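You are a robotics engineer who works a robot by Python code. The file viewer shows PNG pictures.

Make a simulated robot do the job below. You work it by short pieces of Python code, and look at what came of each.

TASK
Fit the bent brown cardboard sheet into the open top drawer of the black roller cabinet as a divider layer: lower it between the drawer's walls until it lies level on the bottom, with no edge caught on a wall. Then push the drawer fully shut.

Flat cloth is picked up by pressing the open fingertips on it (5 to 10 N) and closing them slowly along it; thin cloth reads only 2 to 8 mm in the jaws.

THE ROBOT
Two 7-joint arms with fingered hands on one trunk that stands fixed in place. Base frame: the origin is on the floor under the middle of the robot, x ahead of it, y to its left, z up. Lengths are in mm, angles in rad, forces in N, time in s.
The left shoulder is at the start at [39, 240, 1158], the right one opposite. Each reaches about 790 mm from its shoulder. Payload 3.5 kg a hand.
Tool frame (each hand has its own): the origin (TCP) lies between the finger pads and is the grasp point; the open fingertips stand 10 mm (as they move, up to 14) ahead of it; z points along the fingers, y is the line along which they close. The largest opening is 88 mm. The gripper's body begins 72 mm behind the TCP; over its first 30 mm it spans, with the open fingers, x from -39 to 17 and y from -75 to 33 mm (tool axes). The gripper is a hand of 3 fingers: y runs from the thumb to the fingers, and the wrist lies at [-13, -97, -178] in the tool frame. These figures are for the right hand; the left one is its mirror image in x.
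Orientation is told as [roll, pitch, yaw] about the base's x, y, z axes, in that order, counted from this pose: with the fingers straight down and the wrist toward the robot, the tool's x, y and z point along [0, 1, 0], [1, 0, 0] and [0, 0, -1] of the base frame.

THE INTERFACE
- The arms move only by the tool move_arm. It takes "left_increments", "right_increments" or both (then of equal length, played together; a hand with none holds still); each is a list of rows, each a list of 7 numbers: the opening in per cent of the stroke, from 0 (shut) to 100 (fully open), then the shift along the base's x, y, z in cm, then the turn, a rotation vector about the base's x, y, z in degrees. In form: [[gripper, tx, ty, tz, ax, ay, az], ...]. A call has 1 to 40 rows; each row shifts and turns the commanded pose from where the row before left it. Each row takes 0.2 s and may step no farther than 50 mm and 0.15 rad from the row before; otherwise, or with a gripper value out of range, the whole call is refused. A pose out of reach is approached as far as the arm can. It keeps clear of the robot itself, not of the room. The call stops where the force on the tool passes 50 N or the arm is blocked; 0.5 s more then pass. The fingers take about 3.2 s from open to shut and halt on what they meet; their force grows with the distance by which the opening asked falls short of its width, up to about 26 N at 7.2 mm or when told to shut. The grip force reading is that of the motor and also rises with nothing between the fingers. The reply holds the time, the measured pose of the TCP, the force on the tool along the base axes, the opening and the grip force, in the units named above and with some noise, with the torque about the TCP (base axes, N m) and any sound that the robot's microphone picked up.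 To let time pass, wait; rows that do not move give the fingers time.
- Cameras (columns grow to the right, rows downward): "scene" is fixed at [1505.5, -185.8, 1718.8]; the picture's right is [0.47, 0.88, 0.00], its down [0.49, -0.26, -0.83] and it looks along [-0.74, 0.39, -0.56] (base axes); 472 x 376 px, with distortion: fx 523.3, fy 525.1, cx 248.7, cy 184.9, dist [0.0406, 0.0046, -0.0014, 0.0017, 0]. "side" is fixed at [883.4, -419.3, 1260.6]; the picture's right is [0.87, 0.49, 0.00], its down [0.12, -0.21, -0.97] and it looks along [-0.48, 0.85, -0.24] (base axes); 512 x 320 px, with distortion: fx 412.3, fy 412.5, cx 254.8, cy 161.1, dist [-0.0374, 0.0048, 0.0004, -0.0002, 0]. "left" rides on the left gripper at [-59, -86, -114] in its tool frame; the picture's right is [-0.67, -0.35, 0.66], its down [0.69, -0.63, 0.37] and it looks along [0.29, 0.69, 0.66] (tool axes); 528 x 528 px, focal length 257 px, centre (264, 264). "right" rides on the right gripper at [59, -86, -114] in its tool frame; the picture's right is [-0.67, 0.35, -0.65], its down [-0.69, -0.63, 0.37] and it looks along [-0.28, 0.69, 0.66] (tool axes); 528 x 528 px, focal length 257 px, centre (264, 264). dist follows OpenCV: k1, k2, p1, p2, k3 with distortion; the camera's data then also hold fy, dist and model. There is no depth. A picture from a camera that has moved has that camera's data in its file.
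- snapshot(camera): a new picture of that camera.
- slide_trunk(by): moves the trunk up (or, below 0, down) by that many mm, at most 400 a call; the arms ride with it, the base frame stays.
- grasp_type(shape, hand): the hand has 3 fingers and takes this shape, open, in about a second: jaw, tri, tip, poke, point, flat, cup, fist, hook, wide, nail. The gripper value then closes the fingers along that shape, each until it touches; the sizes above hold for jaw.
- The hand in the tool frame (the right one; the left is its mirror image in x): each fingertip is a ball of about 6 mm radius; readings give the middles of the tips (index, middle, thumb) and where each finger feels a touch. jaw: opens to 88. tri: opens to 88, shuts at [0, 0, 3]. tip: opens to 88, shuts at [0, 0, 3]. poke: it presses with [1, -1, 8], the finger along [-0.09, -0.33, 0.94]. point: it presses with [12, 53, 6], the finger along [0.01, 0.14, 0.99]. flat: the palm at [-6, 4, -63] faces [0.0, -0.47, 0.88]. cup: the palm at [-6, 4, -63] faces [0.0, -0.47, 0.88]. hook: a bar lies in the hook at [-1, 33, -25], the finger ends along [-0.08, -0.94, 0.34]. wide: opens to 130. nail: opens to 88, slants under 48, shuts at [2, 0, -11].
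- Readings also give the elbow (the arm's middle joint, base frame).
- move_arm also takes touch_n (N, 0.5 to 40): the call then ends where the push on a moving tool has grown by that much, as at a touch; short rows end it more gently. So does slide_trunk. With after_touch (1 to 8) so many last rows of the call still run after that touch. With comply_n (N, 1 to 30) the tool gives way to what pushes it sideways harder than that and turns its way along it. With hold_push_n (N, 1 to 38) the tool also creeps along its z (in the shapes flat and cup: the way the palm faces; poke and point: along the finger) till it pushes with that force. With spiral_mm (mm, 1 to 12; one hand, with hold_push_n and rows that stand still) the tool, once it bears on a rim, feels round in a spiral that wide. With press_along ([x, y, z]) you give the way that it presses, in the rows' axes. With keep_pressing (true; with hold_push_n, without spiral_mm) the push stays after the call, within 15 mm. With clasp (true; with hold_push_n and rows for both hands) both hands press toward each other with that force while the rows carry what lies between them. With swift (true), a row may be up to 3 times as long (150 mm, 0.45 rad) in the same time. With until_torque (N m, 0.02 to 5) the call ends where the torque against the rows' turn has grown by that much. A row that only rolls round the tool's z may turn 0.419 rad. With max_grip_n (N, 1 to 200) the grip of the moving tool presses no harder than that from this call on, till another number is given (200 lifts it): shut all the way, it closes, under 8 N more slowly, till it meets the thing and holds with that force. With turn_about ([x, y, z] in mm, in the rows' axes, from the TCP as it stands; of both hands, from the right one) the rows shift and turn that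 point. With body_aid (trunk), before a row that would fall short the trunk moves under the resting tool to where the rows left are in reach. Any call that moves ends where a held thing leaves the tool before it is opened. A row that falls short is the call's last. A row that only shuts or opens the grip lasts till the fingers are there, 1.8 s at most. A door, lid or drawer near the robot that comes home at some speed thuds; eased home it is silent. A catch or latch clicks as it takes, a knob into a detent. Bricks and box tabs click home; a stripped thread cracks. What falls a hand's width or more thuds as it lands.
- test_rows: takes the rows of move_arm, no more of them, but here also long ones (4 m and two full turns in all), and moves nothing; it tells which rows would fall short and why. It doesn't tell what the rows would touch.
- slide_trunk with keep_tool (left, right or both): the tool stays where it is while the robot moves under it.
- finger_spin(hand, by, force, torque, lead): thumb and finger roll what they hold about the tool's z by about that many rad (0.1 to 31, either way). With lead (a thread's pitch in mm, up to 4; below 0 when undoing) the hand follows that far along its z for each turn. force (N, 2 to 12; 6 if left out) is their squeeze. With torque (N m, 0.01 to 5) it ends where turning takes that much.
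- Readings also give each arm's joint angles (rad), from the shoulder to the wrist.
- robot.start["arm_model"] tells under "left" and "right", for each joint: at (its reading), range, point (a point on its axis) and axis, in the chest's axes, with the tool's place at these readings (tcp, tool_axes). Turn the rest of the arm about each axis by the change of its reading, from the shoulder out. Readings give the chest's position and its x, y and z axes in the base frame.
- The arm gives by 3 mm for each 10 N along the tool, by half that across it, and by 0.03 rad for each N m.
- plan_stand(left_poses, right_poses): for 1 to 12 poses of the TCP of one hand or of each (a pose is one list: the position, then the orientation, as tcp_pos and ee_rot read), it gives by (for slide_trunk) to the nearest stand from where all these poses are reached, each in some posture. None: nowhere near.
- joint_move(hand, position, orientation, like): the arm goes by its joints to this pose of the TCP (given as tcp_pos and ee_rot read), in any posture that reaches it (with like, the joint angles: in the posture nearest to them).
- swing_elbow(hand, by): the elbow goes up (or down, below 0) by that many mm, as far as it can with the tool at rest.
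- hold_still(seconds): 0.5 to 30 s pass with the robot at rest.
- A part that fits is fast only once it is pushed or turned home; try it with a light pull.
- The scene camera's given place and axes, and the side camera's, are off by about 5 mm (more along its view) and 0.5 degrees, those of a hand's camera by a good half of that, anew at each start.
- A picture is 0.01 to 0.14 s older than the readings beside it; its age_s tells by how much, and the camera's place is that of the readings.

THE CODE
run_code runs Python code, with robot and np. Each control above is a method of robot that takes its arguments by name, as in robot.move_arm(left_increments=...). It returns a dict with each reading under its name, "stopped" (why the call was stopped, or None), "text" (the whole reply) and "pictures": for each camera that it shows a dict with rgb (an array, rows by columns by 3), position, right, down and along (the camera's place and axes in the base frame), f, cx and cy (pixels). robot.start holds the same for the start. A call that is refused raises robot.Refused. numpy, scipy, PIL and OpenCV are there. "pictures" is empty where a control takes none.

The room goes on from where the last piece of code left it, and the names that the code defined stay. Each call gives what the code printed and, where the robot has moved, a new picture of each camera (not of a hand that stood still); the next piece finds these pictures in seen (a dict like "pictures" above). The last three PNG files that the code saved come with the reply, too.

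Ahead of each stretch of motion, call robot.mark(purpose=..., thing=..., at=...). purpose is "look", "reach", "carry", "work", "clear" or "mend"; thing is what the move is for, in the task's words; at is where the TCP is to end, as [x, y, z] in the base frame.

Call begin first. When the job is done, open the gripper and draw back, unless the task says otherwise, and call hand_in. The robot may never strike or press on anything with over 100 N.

Request:
begin()

```text
The code runs in /workdir/runs/start0.
time_s: 0.0
left_tcp_pos: [340.2, 445.9, 1162.5]
left_ee_rot: [-0.002, 0.003, -0.002]
left_ft_force: [0.5, 0.1, 0.3]
left_torque: [-0.03, 0.0, -0.01]
left_width: 88.0
left_gripper_force: 0.1
left_shape: jaw
left_fingertips: [[-5.4, 49.4, 2.1], [8.6, 50.2, 2.9], [0.4, -50.2, 0.9]]
left_joint angles: [-0.506, 1.546, 1.265, 2.07, 2.267, -1.848, 0.981]
left_elbow: [16.0, 539.3, 1184.0]
right_tcp_pos: [455.3, 67.2, 1203.8]
right_ee_rot: [-0.002, 0.002, -0.001]
right_ft_force: [-0.5, 0.3, 0.8]
right_torque: [0.01, 0.02, -0.02]
right_width: 87.8
right_gripper_force: 0.1
right_shape: jaw
right_fingertips: [[5.4, 49.1, 2.6], [-9.0, 49.9, 2.8], [0.9, -49.5, 0.9]]
right_joint angles: [2.513, 0.609, -1.677, 1.597, -1.826, 1.55, -2.119]
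right_elbow: [271.8, -221.5, 1407.6]
trunk travel left (down, up): [-235.0, 220.0]
chest position: [10.6, 1.9, 1157.1]
chest axes: [[0.9914, -0.0002, -0.1306], [0.0, 1.0, -0.0019], [0.1306, 0.0019, 0.9914]]
at 0 s; pictures: scene, right, left, side
```

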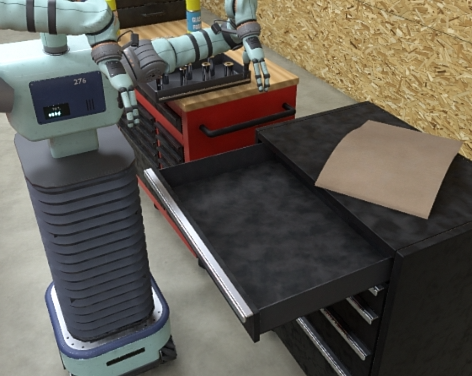

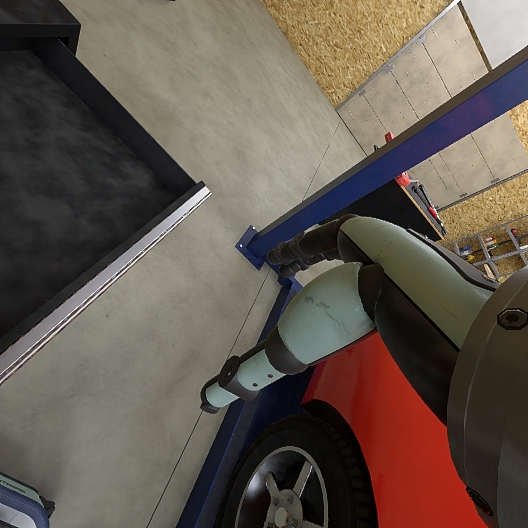

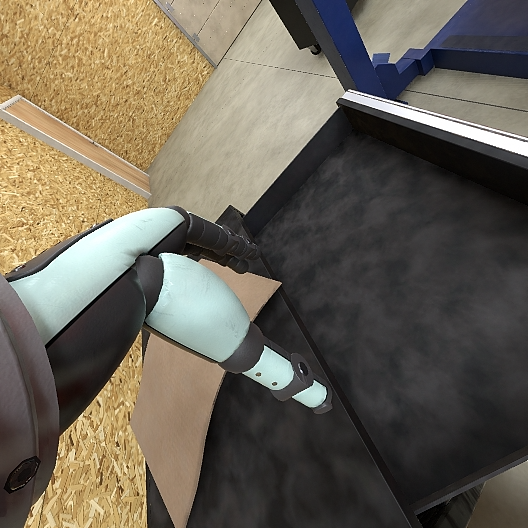

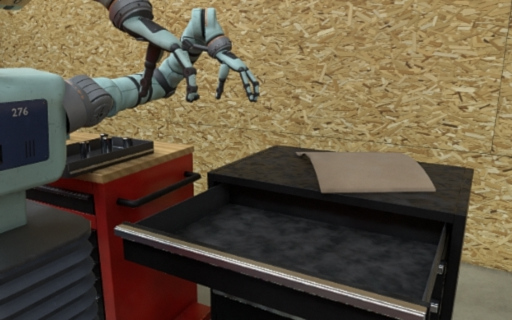

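```python
from PIL import Image
import cv2, json
S=robot.start
print(S.keys())
P=S['pictures']
for k,p in P.items():
    print(k,{a:(b if a!='rgb' else b.shape) for a,b in p.items()})
print(S['arm_model'])
def up(p,name,box=None,s=3):
    im=Image.fromarray(np.array(p['rgb']).astype(np.uint8))
    if box: im=im.crop(box)
    im=im.resize((im.width*s,im.height*s),Image.BICUBIC)
    im.save(name)
up(P['scene'],'a.png',s=3);up(P['side'],'b.png',s=3);up(P['left'],'c.png',s=2)
```

```text
dict_keys(['stopped', 'text', 'time_s', 'left_tcp_pos', 'left_ee_rot', 'left_ft_force', 'left_torque', 'left_width', 'left_gripper_force', 'left_shape', 'left_fingertips', 'left_joint angles', 'left_elbow', 'right_tcp_pos', 'right_ee_rot', 'right_ft_force', 'right_torque', 'right_width', 'right_gripper_force', 'right_shape', 'right_fingertips', 'right_joint angles', 'right_elbow', 'trunk travel left (down, up)', 'chest position', 'chest axes', 'pictures', 'arm_model'])
scene {'position': array([1505.5, -185.8, 1718.8]), 'right': array([0.4676, 0.8839, 0.    ]), 'down': array([ 0.491 , -0.2597, -0.8316]), 'along': array([-0.7351,  0.3888, -0.5554]), 'f': 523.3, 'cx': 248.7, 'cy': 184.9, 'fy': 525.1, 'dist': array([ 0.0406,  0.0046, -0.0014,  0.0017,  0.    ]), 'model': 'radial', 'age_s': 0.087, 'rgb': (376, 472, 3)}
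right {'position': array([ 371.6,  127.8, 1318.3]), 'right': array([ 0.3508, -0.6684,  0.6559]), 'down': array([-0.6298, -0.6868, -0.363 ]), 'along': array([ 0.6931, -0.2858, -0.6618]), 'f': 256.8, 'cx': 264.0, 'cy': 264.0, 'age_s': 0.102, 'rgb': (528, 528, 3)}
left {'position': array([ 255.9,  387.5, 1276.4]), 'right': array([-0.3504, -0.6701, -0.6543]), 'down': array([-0.6296,  0.6858, -0.3652]), 'along': array([ 0.6934,  0.284 , -0.6622]), 'f': 256.8, 'cx': 264.0, 'cy': 264.0, 'age_s': 0.092, 'rgb': (528, 528, 3)}
side {'position': array([ 883.4, -419.3, 1260.6]), 'right': array([0.8715, 0.4905, 0.    ]), 'down': array([ 0.1189, -0.2113, -0.9702]), 'along': array([-0.4758,  0.8455, -0.2425]), 'f': 412.3, 'cx': 254.8, 'cy': 161.1, 'fy': 412.5, 'dist': array([-0.0374,  0.0048,  0.0004, -0.0002,  0.    ]), 'model': 'radial', 'age_s': 0.12, 'rgb': (320, 512, 3)}
{'left': {'at': [-0.50615, 1.54654, 1.26606, 2.07031, 2.26648, -1.84848, 0.98018], 'range': [[-1.15192, 2.96706], [-0.40143, 2.56563], [-2.56563, 2.56563], [0.03491, 2.51327], [-2.86234, 2.86234], [-2.86234, 2.86234], [-3.00197, 3.00197]], 'point': [[37.5, 170.8, 1.3], [27.8, 237.5, 3.8], [13.9, 326.7, 5.2], [1.4, 537.8, 28.9], [70.1, 528.8, 95.2], [203.9, 453.7, 214.6], [242.5, 453.7, 175.4]], 'axis': [[0.0008, -0.9548, -0.2973], [0.8755, 0.1444, -0.4611], [0.1548, -0.9878, -0.0154], [0.6978, 0.1203, -0.7061], [-0.6881, 0.3866, -0.6141], [-0.8638, -0.4812, -0.1497], [-0.7016, -0.0016, 0.7125]], 'slides': [False, False, False, False, False, False, False], 'tcp': [323.3, 441.4, 51.0], 'tool_axes': [[0.0007, 1.0, 0.0029], [0.9913, -0.0011, 0.1315], [0.1315, 0.0028, -0.9913]]}, 'right': {'at': [2.51397, 0.60912, -1.67744, 1.59628, -1.82527, 1.55003, -2.11866], 'range': [[-1.15192, 2.96706], [-0.40143, 2.56563], [-2.56563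, 2.56563], [0.03491, 2.51327], [-2.86234, 2.86234], [-2.86234, 2.86234], [-3.00197, 3.00197]], 'point': [[37.6, -175.2, 0.6], [49.2, -232.0, 35.0], [99.6, -237.8, 109.7], [224.8, -223.6, 281.2], [263.9, -136.9, 293.6], [312.4, 49.8, 269.4], [350.9, 49.9, 230.2]], 'axis': [[-0.0004, -0.9559, 0.2937], [0.8106, -0.1723, -0.5597], [0.5577, -0.0642, 0.8276], [-0.7871, 0.2758, 0.5518], [0.2493, 0.9604, -0.1245], [-0.1767, 0.4535, -0.8736], [0.701, 0.0023, -0.7131]], 'slides': [False, False, False, False, False, False, False], 'tcp': [431.7, 63.0, 105.8], 'tool_axes': [[-0.0004, 1.0, 0.0028], [0.9914, 0.0, 0.1307], [0.1307, 0.0028, -0.9914]]}}
at 0 s; pictures: a.png, b.png, c.png
```

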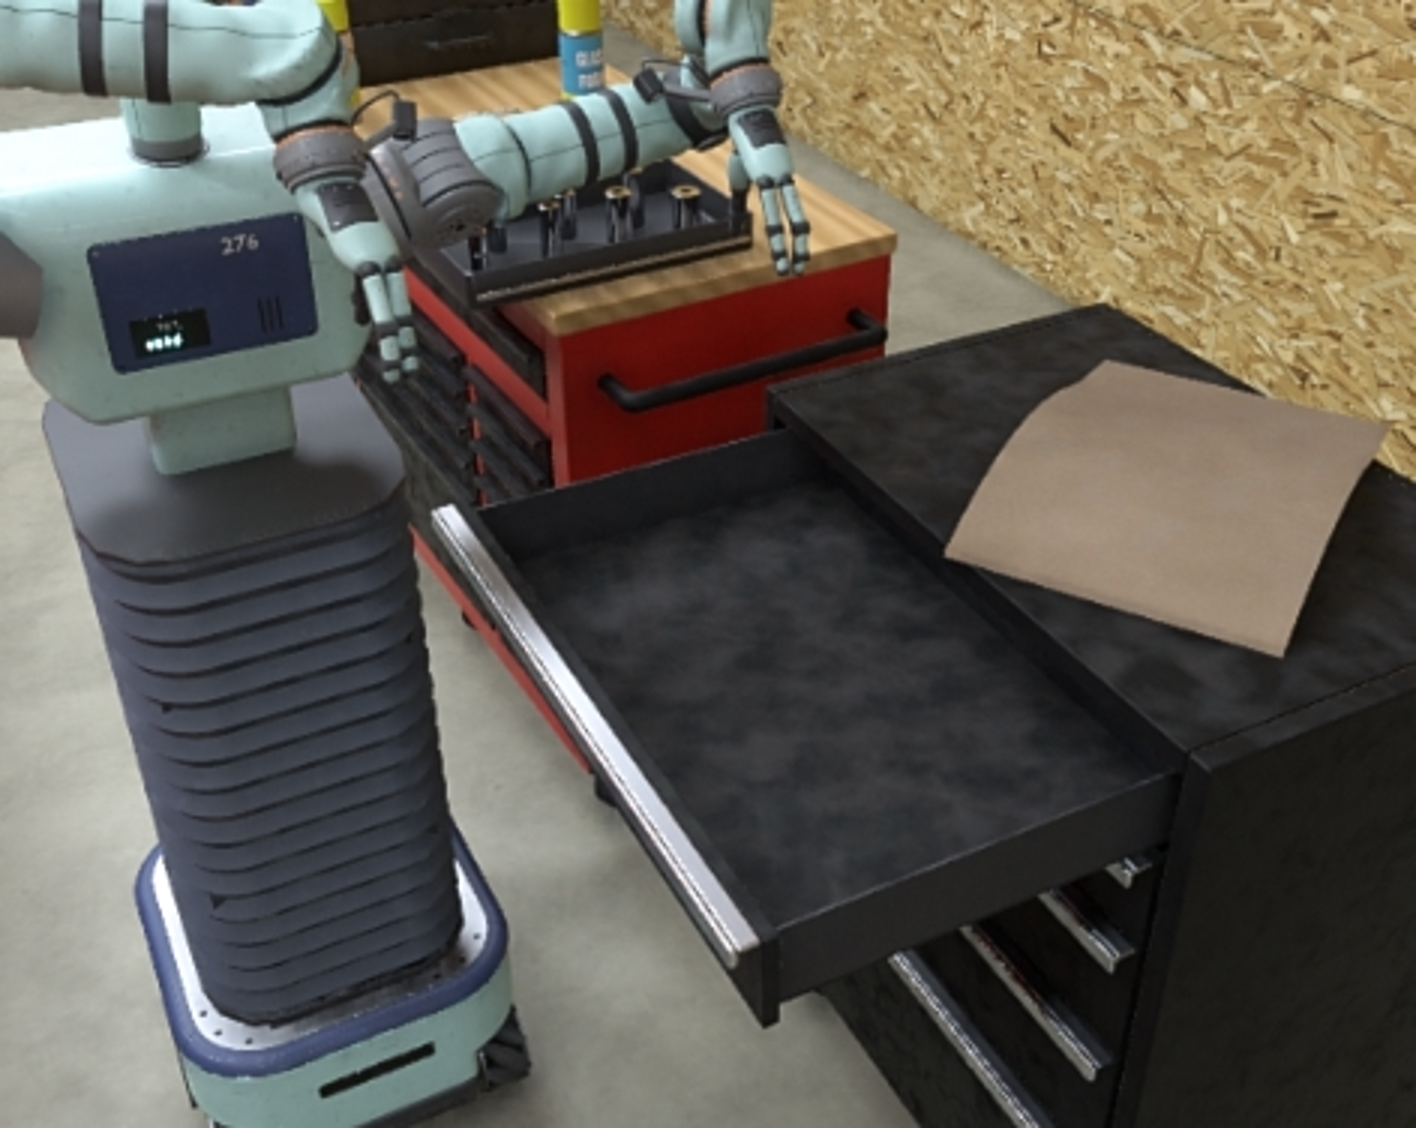

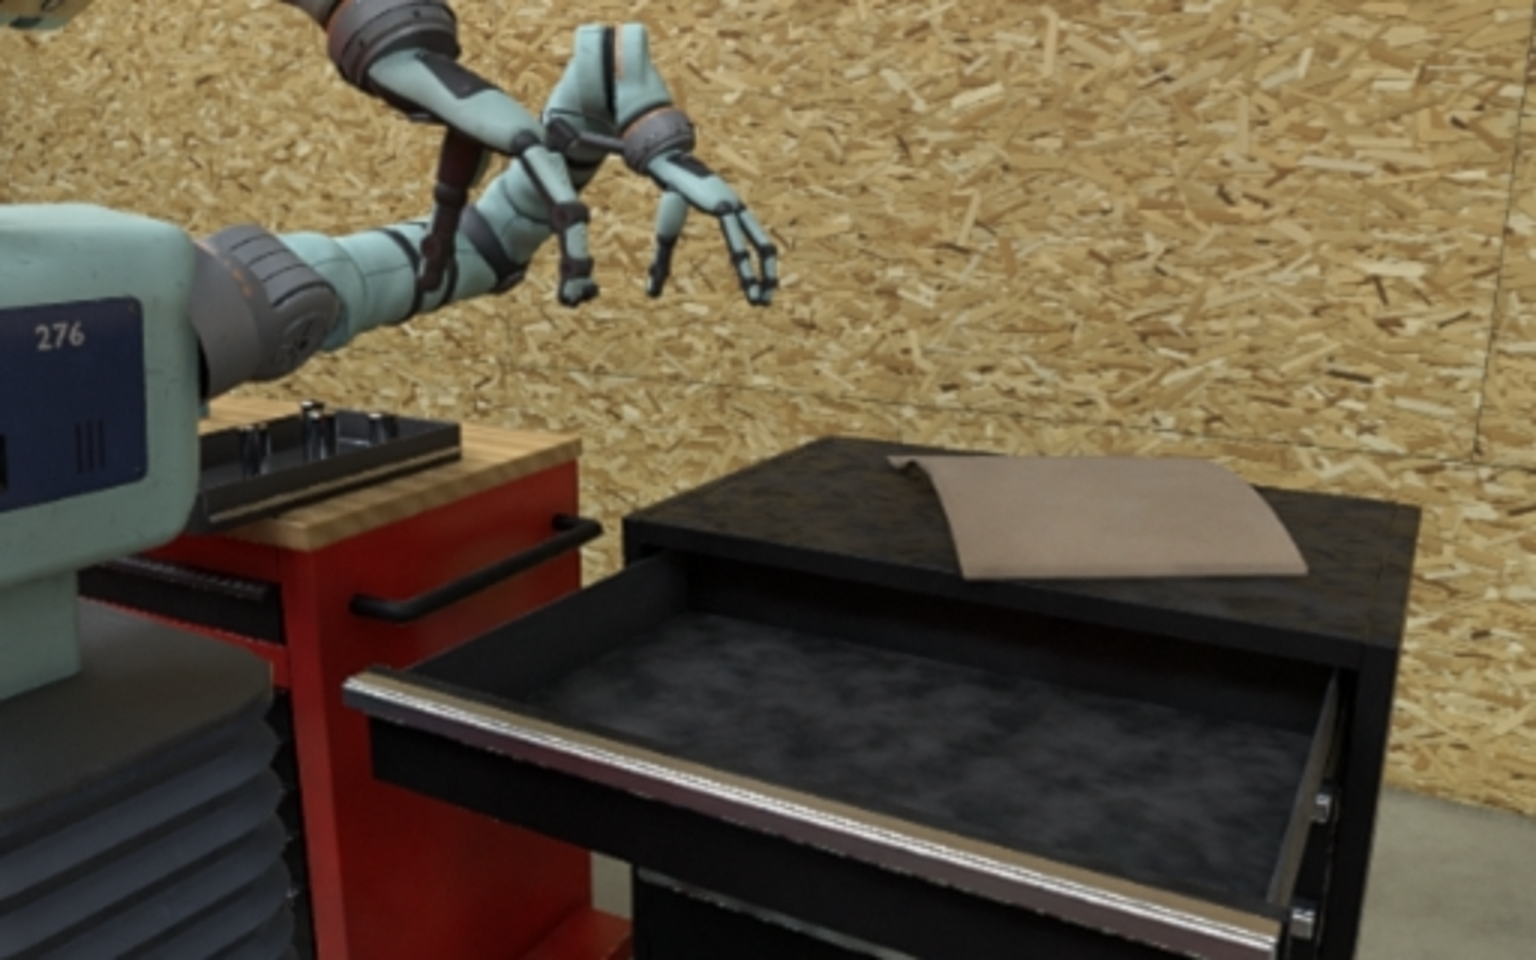

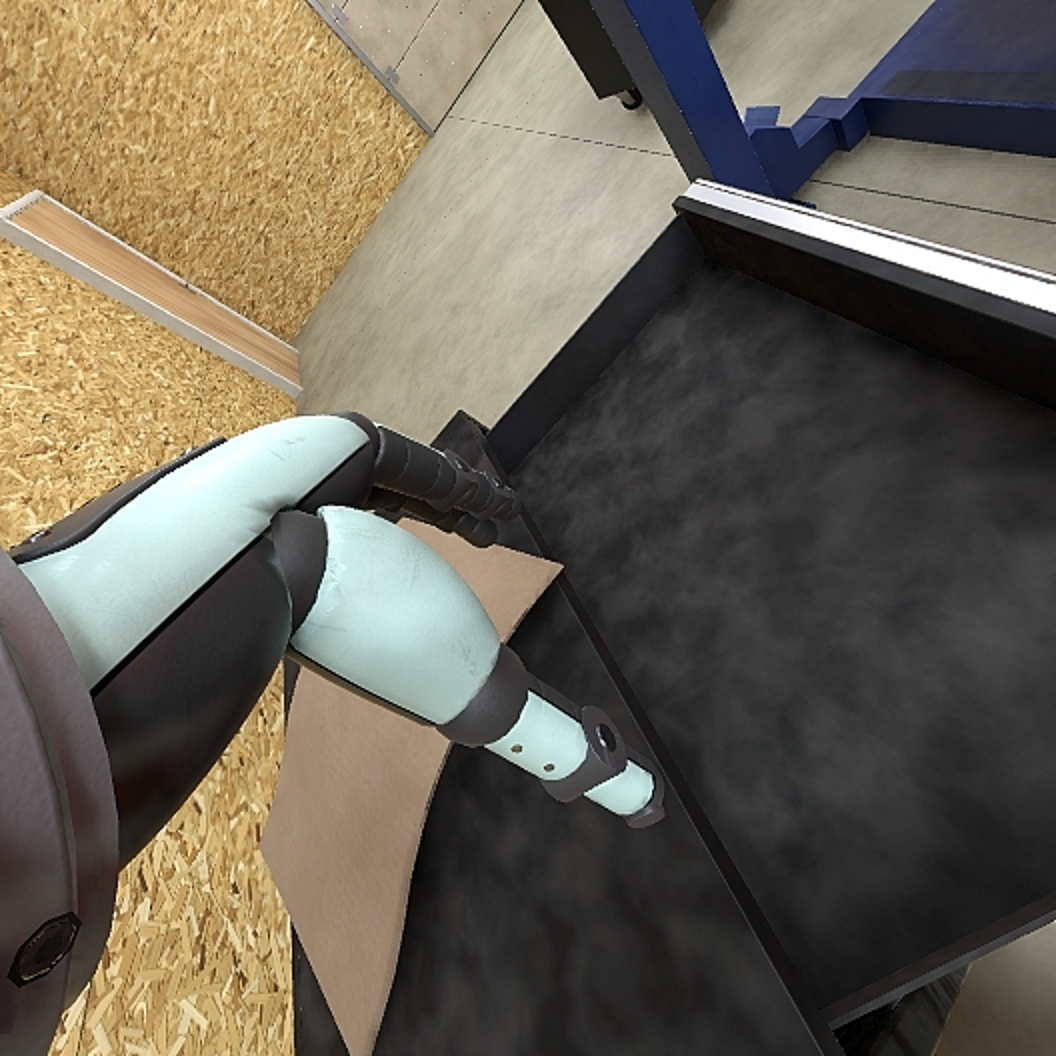

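```python
def avg(cam,n=6):
    ims=[]
    for i in range(n):
        p=robot.snapshot(camera=cam)['pictures'][cam]
        ims.append(np.array(p['rgb']).astype(float))
    p=dict(p);p['rgb']=np.mean(ims,0)
    return p
A={c:avg(c) for c in ['scene','side','left','right']}
def KD(p):
    K=np.array([[p['f'],0,p['cx']],[0,p.get('fy',p['f']),p['cy']],[0,0,1.]])
    return K,np.array(p.get('dist',np.zeros(5)),float)
def ray(p,uv):
    K,D=KD(p)
    x,y=cv2.undistortPoints(np.array([[uv]],float),K,D)[0,0]
    d=x*np.array(p['right'])+y*np.array(p['down'])+np.array(p['along'])
    return np.array(p['position'],float),d/np.linalg.norm(d)
def proj(p,X):
    K,D=KD(p)
    X=np.atleast_2d(np.array(X,float))
    R=np.array([p['right'],p['down'],p['along']])
    c=(X-np.array(p['position']))@R.T
    return cv2.projectPoints(c,np.zeros(3),np.zeros(3),K,D)[0][:,0]
def tri(*obs):
    M=np.zeros((3,3));b=np.zeros(3)
    for p,uv in obs:
        o,d=ray(p,uv);Q=np.eye(3)-np.outer(d,d);M+=Q;b+=Q@o
    X=np.linalg.solve(M,b)
    return X,[np.round(proj(p,X)[0]-uv,1) for p,uv in obs]
def onz(p,uv,z):
    o,d=ray(p,uv);return o+d*(z-o[2])/d[2]
from PIL import ImageDraw
def zoom(p,name,box,s=6,gamma=1.0,pts=None,lines=None,grid=10):
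    a=np.clip(np.array(p['rgb'],float)/255,0,1)**gamma*255
    im=Image.fromarray(a.astype(np.uint8)).crop(box)
    im=im.resize((im.width*s,im.height*s),Image.BICUBIC)
    d=ImageDraw.Draw(im)
    f=lambda u,v:((u+.5-box[0])*s,(v+.5-box[1])*s)
    if grid:
        for u in range((box[0]//grid+1)*grid,box[2],grid):
            x=f(u,0)[0];d.line([x,0,x,8],fill=(255,255,0));d.text((x-8,10),str(u),fill=(255,255,0))
            for v in range((box[1]//grid+1)*grid,box[3],grid):
                y=f(0,v)[1];d.ellipse([x-1,y-1,x+1,y+1],fill=(0,255,255))
        for v in range((box[1]//grid+1)*grid,box[3],grid):
            y=f(0,v)[1];d.line([0,y,8,y],fill=(255,255,0));d.text((10,y-5),str(v),fill=(255,255,0))
    if pts is not None:
        for u,v in proj(p,pts):
            x,y=f(u,v);d.ellipse([x-3,y-3,x+3,y+3],outline=(255,0,0))
    if lines is not None:
        for L in lines:
            L=np.array(L,float)
            LL=np.concatenate([np.linspace(L[i],L[i+1],12) for i in range(len(L)-1)])
            d.line([f(u,v) for u,v in proj(p,LL)],fill=(0,255,0))
    im.save(name)
zoom(A['scene'],'a.png',(300,100,472,240),s=8,gamma=.7)
zoom(A['side'],'b.png',(280,135,450,210),s=9,gamma=.7)
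zoom(A['left'],'c.png',(110,240,310,528),s=4,gamma=.7)
```

```text
at 0 s; pictures: a.png, b.png, c.png
```

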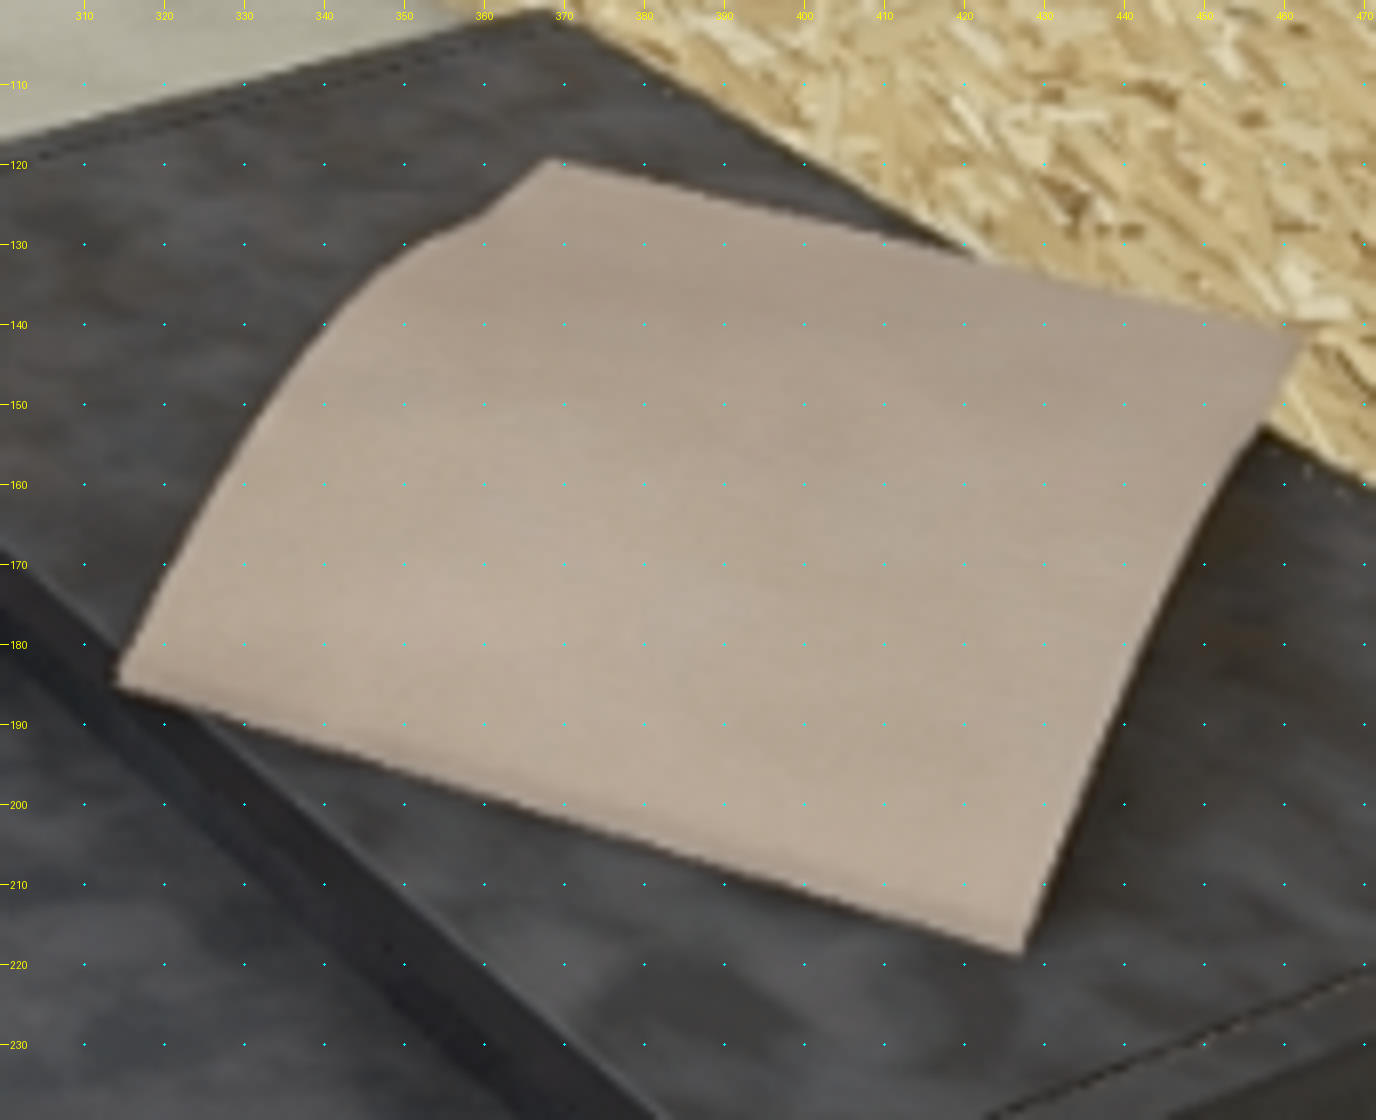

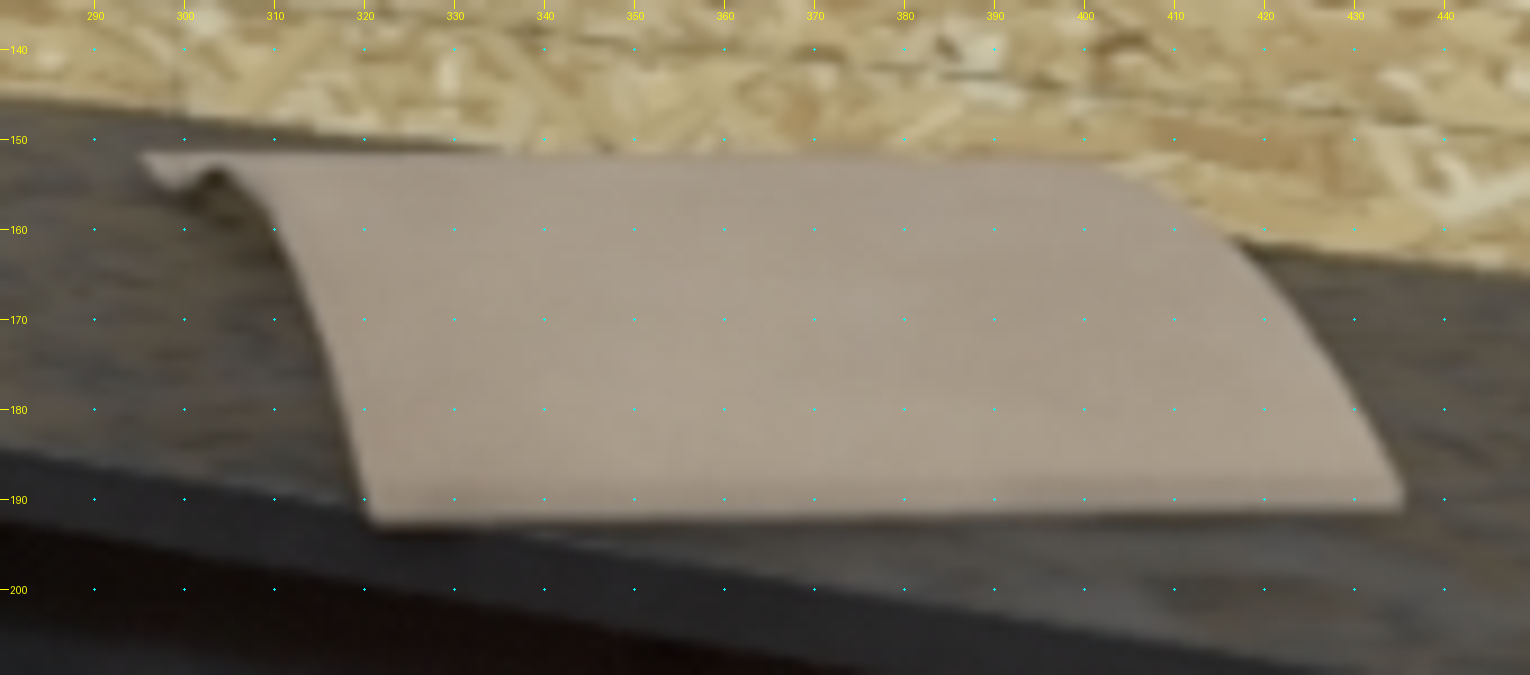

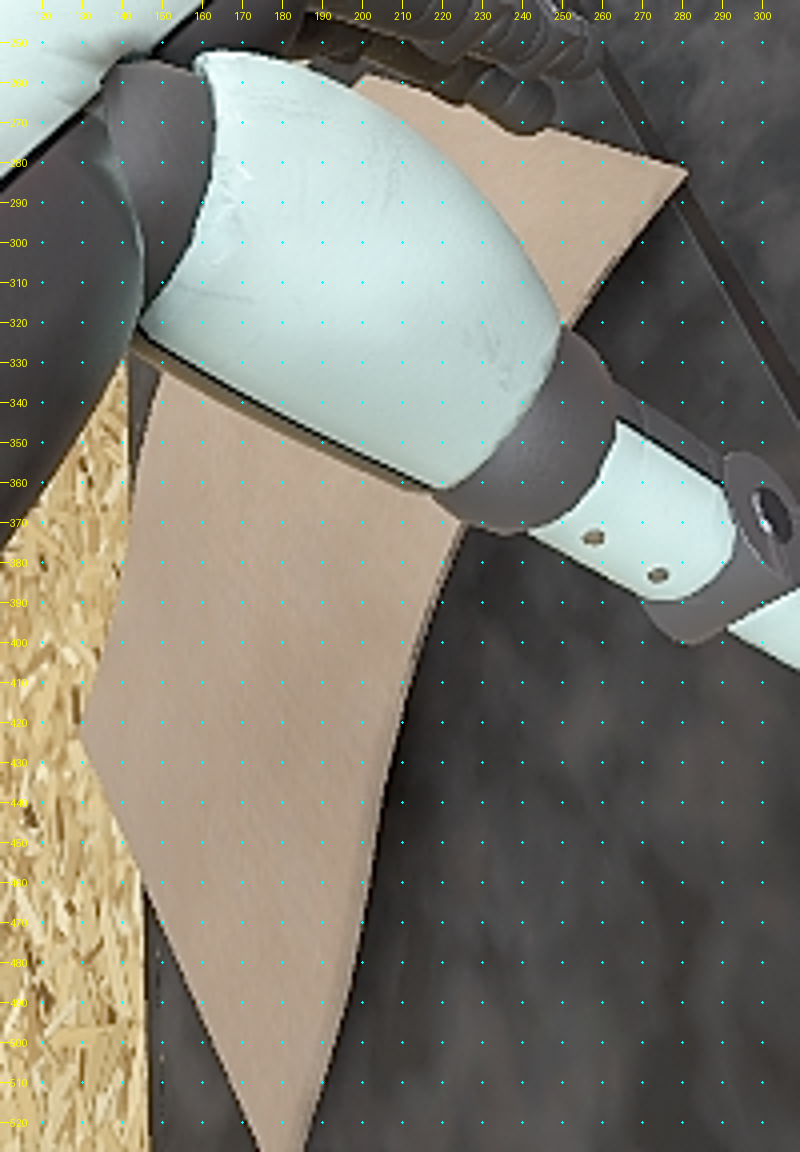

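```python
sc,sd,lf,rt=A['scene'],A['side'],A['left'],A['right']
print('FL',tri((sc,(313.8,185.2)),(sd,(320.7,193)),(lf,(281.5,282.5))))
print('FR',tri((sc,(427.3,219)),(sd,(435.5,191.3))))
print('BL',tri((sc,(368,119.3)),(sd,(295,151.5))))
print('BR',tri((sc,(463.5,140.5)),(lf,(129.3,422))))
zoom(sc,'a.png',(130,110,300,250),s=8,gamma=.5)
zoom(sc,'b.png',(220,220,420,360),s=7,gamma=.5)
zoom(sd,'c.png',(100,130,490,320),s=4,gamma=.5)
```

```text
FL (array([546.45461771, 520.76249527, 932.35710032]), [array([ 0. , -0.5]), array([ 0.7, -0.1]), array([1.2, 0.2])])
FR (array([797.0650419 , 687.19712298, 927.87491   ]), [array([-0.1, -0.4]), array([0.2, 0.3])])
BL (array([311.2721311 , 889.14338379, 938.77911789]), [array([-0.2, -0.6]), array([0.3, 0.5])])
BR (array([ 563.20413367, 1051.75505571,  936.28915126]), [array([-0.3,  0.4]), array([-0.6,  0.2])])
at 0 s; pictures: a.png, b.png, c.png
```

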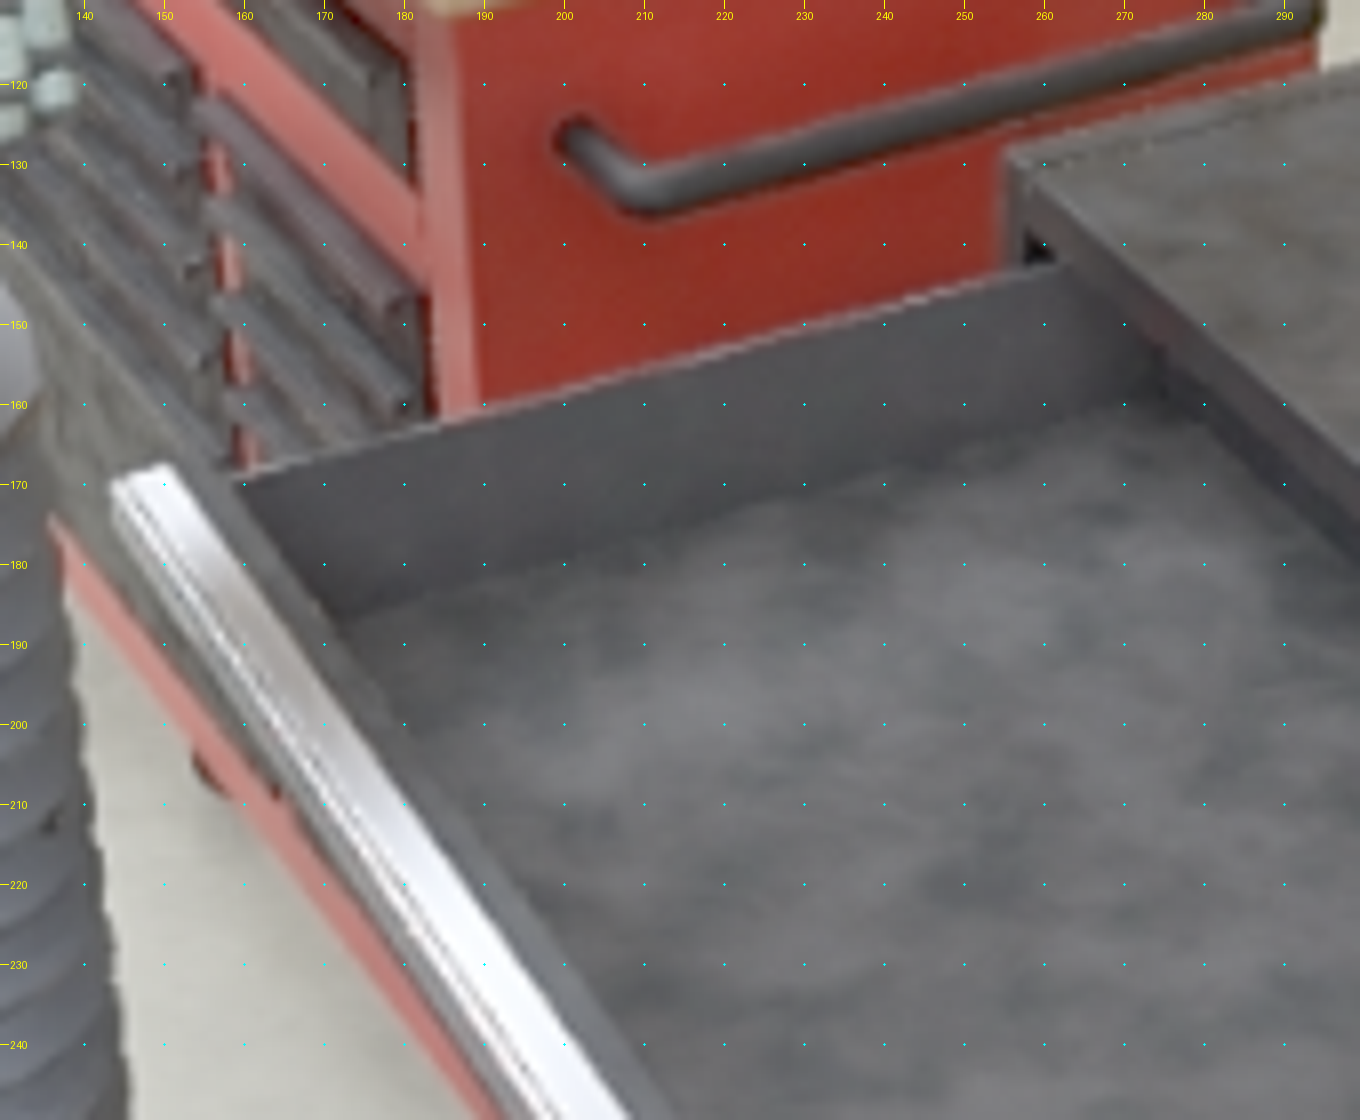

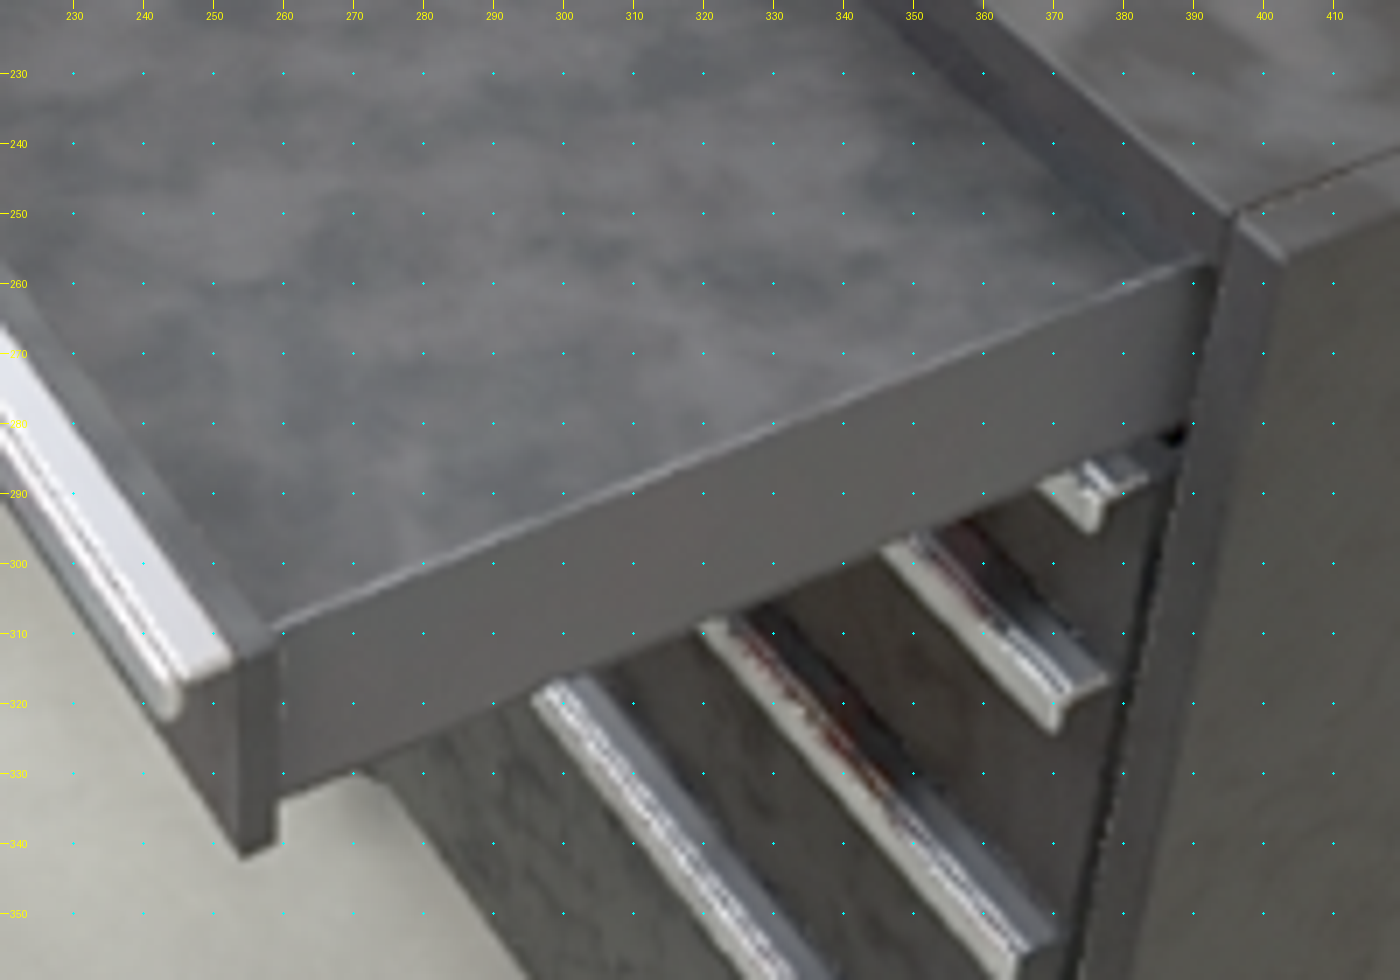

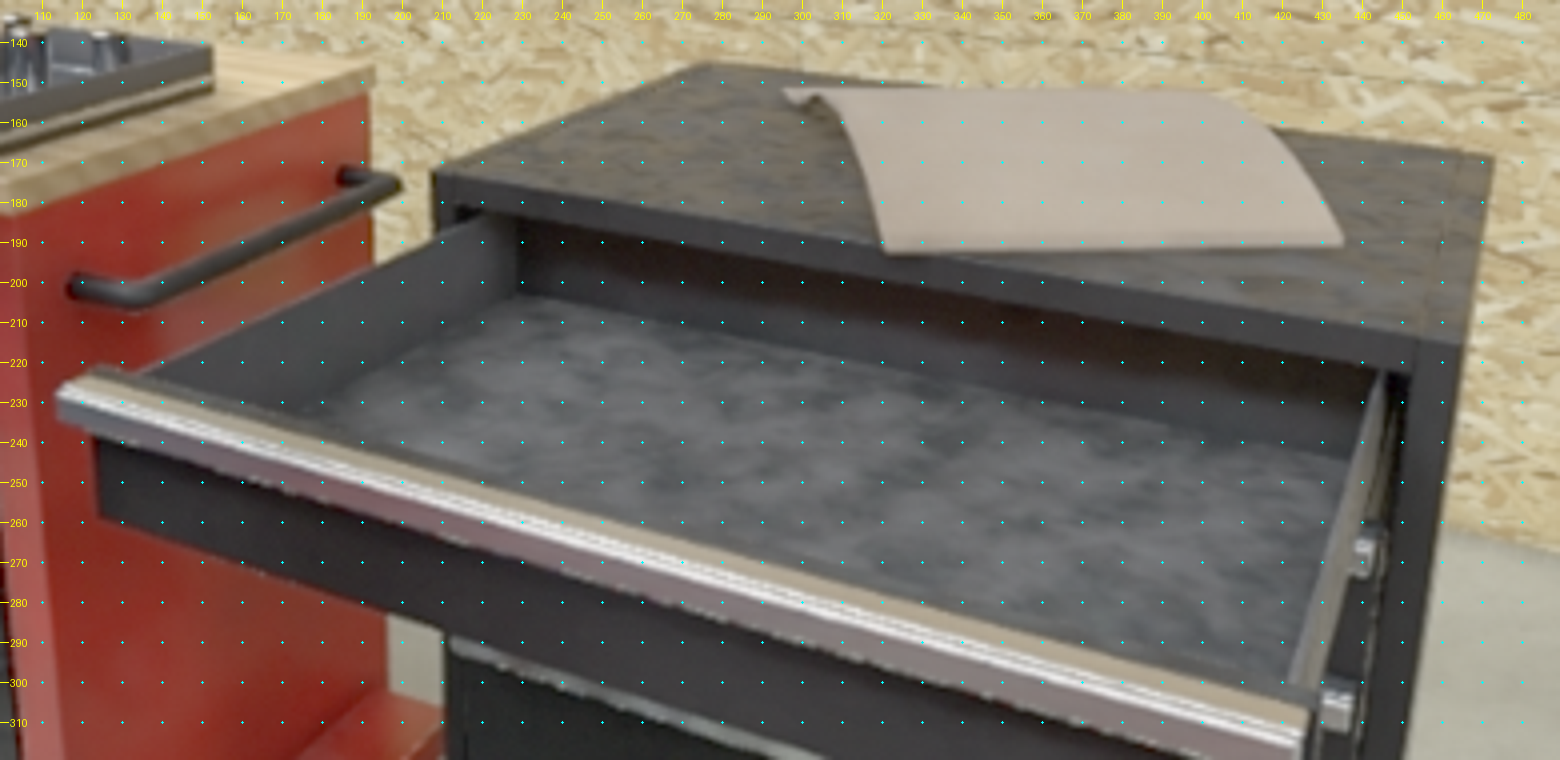

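```python
np.set_printoptions(precision=1,suppress=True)
print('cab FL',tri((sc,(255,128.3)),(sd,(207.3,172.3))))
print('cab FR',tri((sc,(403,257)),(sd,(465.5,215.5)),(lf,(229.5,204.5))))
print('cab BL',tri((sc,(367,100.3)),(sd,(275.5,145))))
print('cab BR',onz(sd,(473,168.5),927))
print('drawer FL inner top',tri((sc,(158.5,169.5)),(sd,(134,223.5))))
print('drawer FR inner top',tri((sc,(258,309)),(sd,(422,301))))
print('handle L',tri((sc,(143.3,169.8)),(sd,(113.5,227.5))))
print('handle R',tri((sc,(245,317)),(sd,(424.5,314.5))))
zoom(lf,'a.png',(215,70,528,300),s=5,gamma=.5)
zoom(lf,'b.png',(340,400,528,528),s=6,gamma=.5)
zoom(rt,'c.png',(0,0,240,390),s=4,gamma=.5)
```

```text
cab FL (array([185. , 535.5, 932.7]), [array([-0.1, -0.1]), array([0.1, 0.1])])
cab FR (array([877.2, 537.9, 929.8]), [array([-0.3, -0.9]), array([ 1.4, -0.4]), array([1. , 0.5])])
cab BL (array([184.7, 986.8, 932.6]), [array([-0.1, -0.2]), array([0.1, 0.1])])
cab BR [873.8 997.4 927. ]
drawer FL inner top (array([236.2, 187.4, 907. ]), [array([-0.1, -0.1]), array([0.1, 0.1])])
drawer FR inner top (array([836.1, 190.1, 898.8]), [array([-0. , -1.2]), array([0.9, 1.5])])
handle L (array([216.2, 147.7, 907.3]), [array([-0.2, -0.4]), array([0.3, 0.4])])
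handle R (array([844. , 155.4, 899.4]), [array([-0. , -0.9]), array([0.7, 1.1])])
at 0 s; pictures: a.png, b.png, c.png
```

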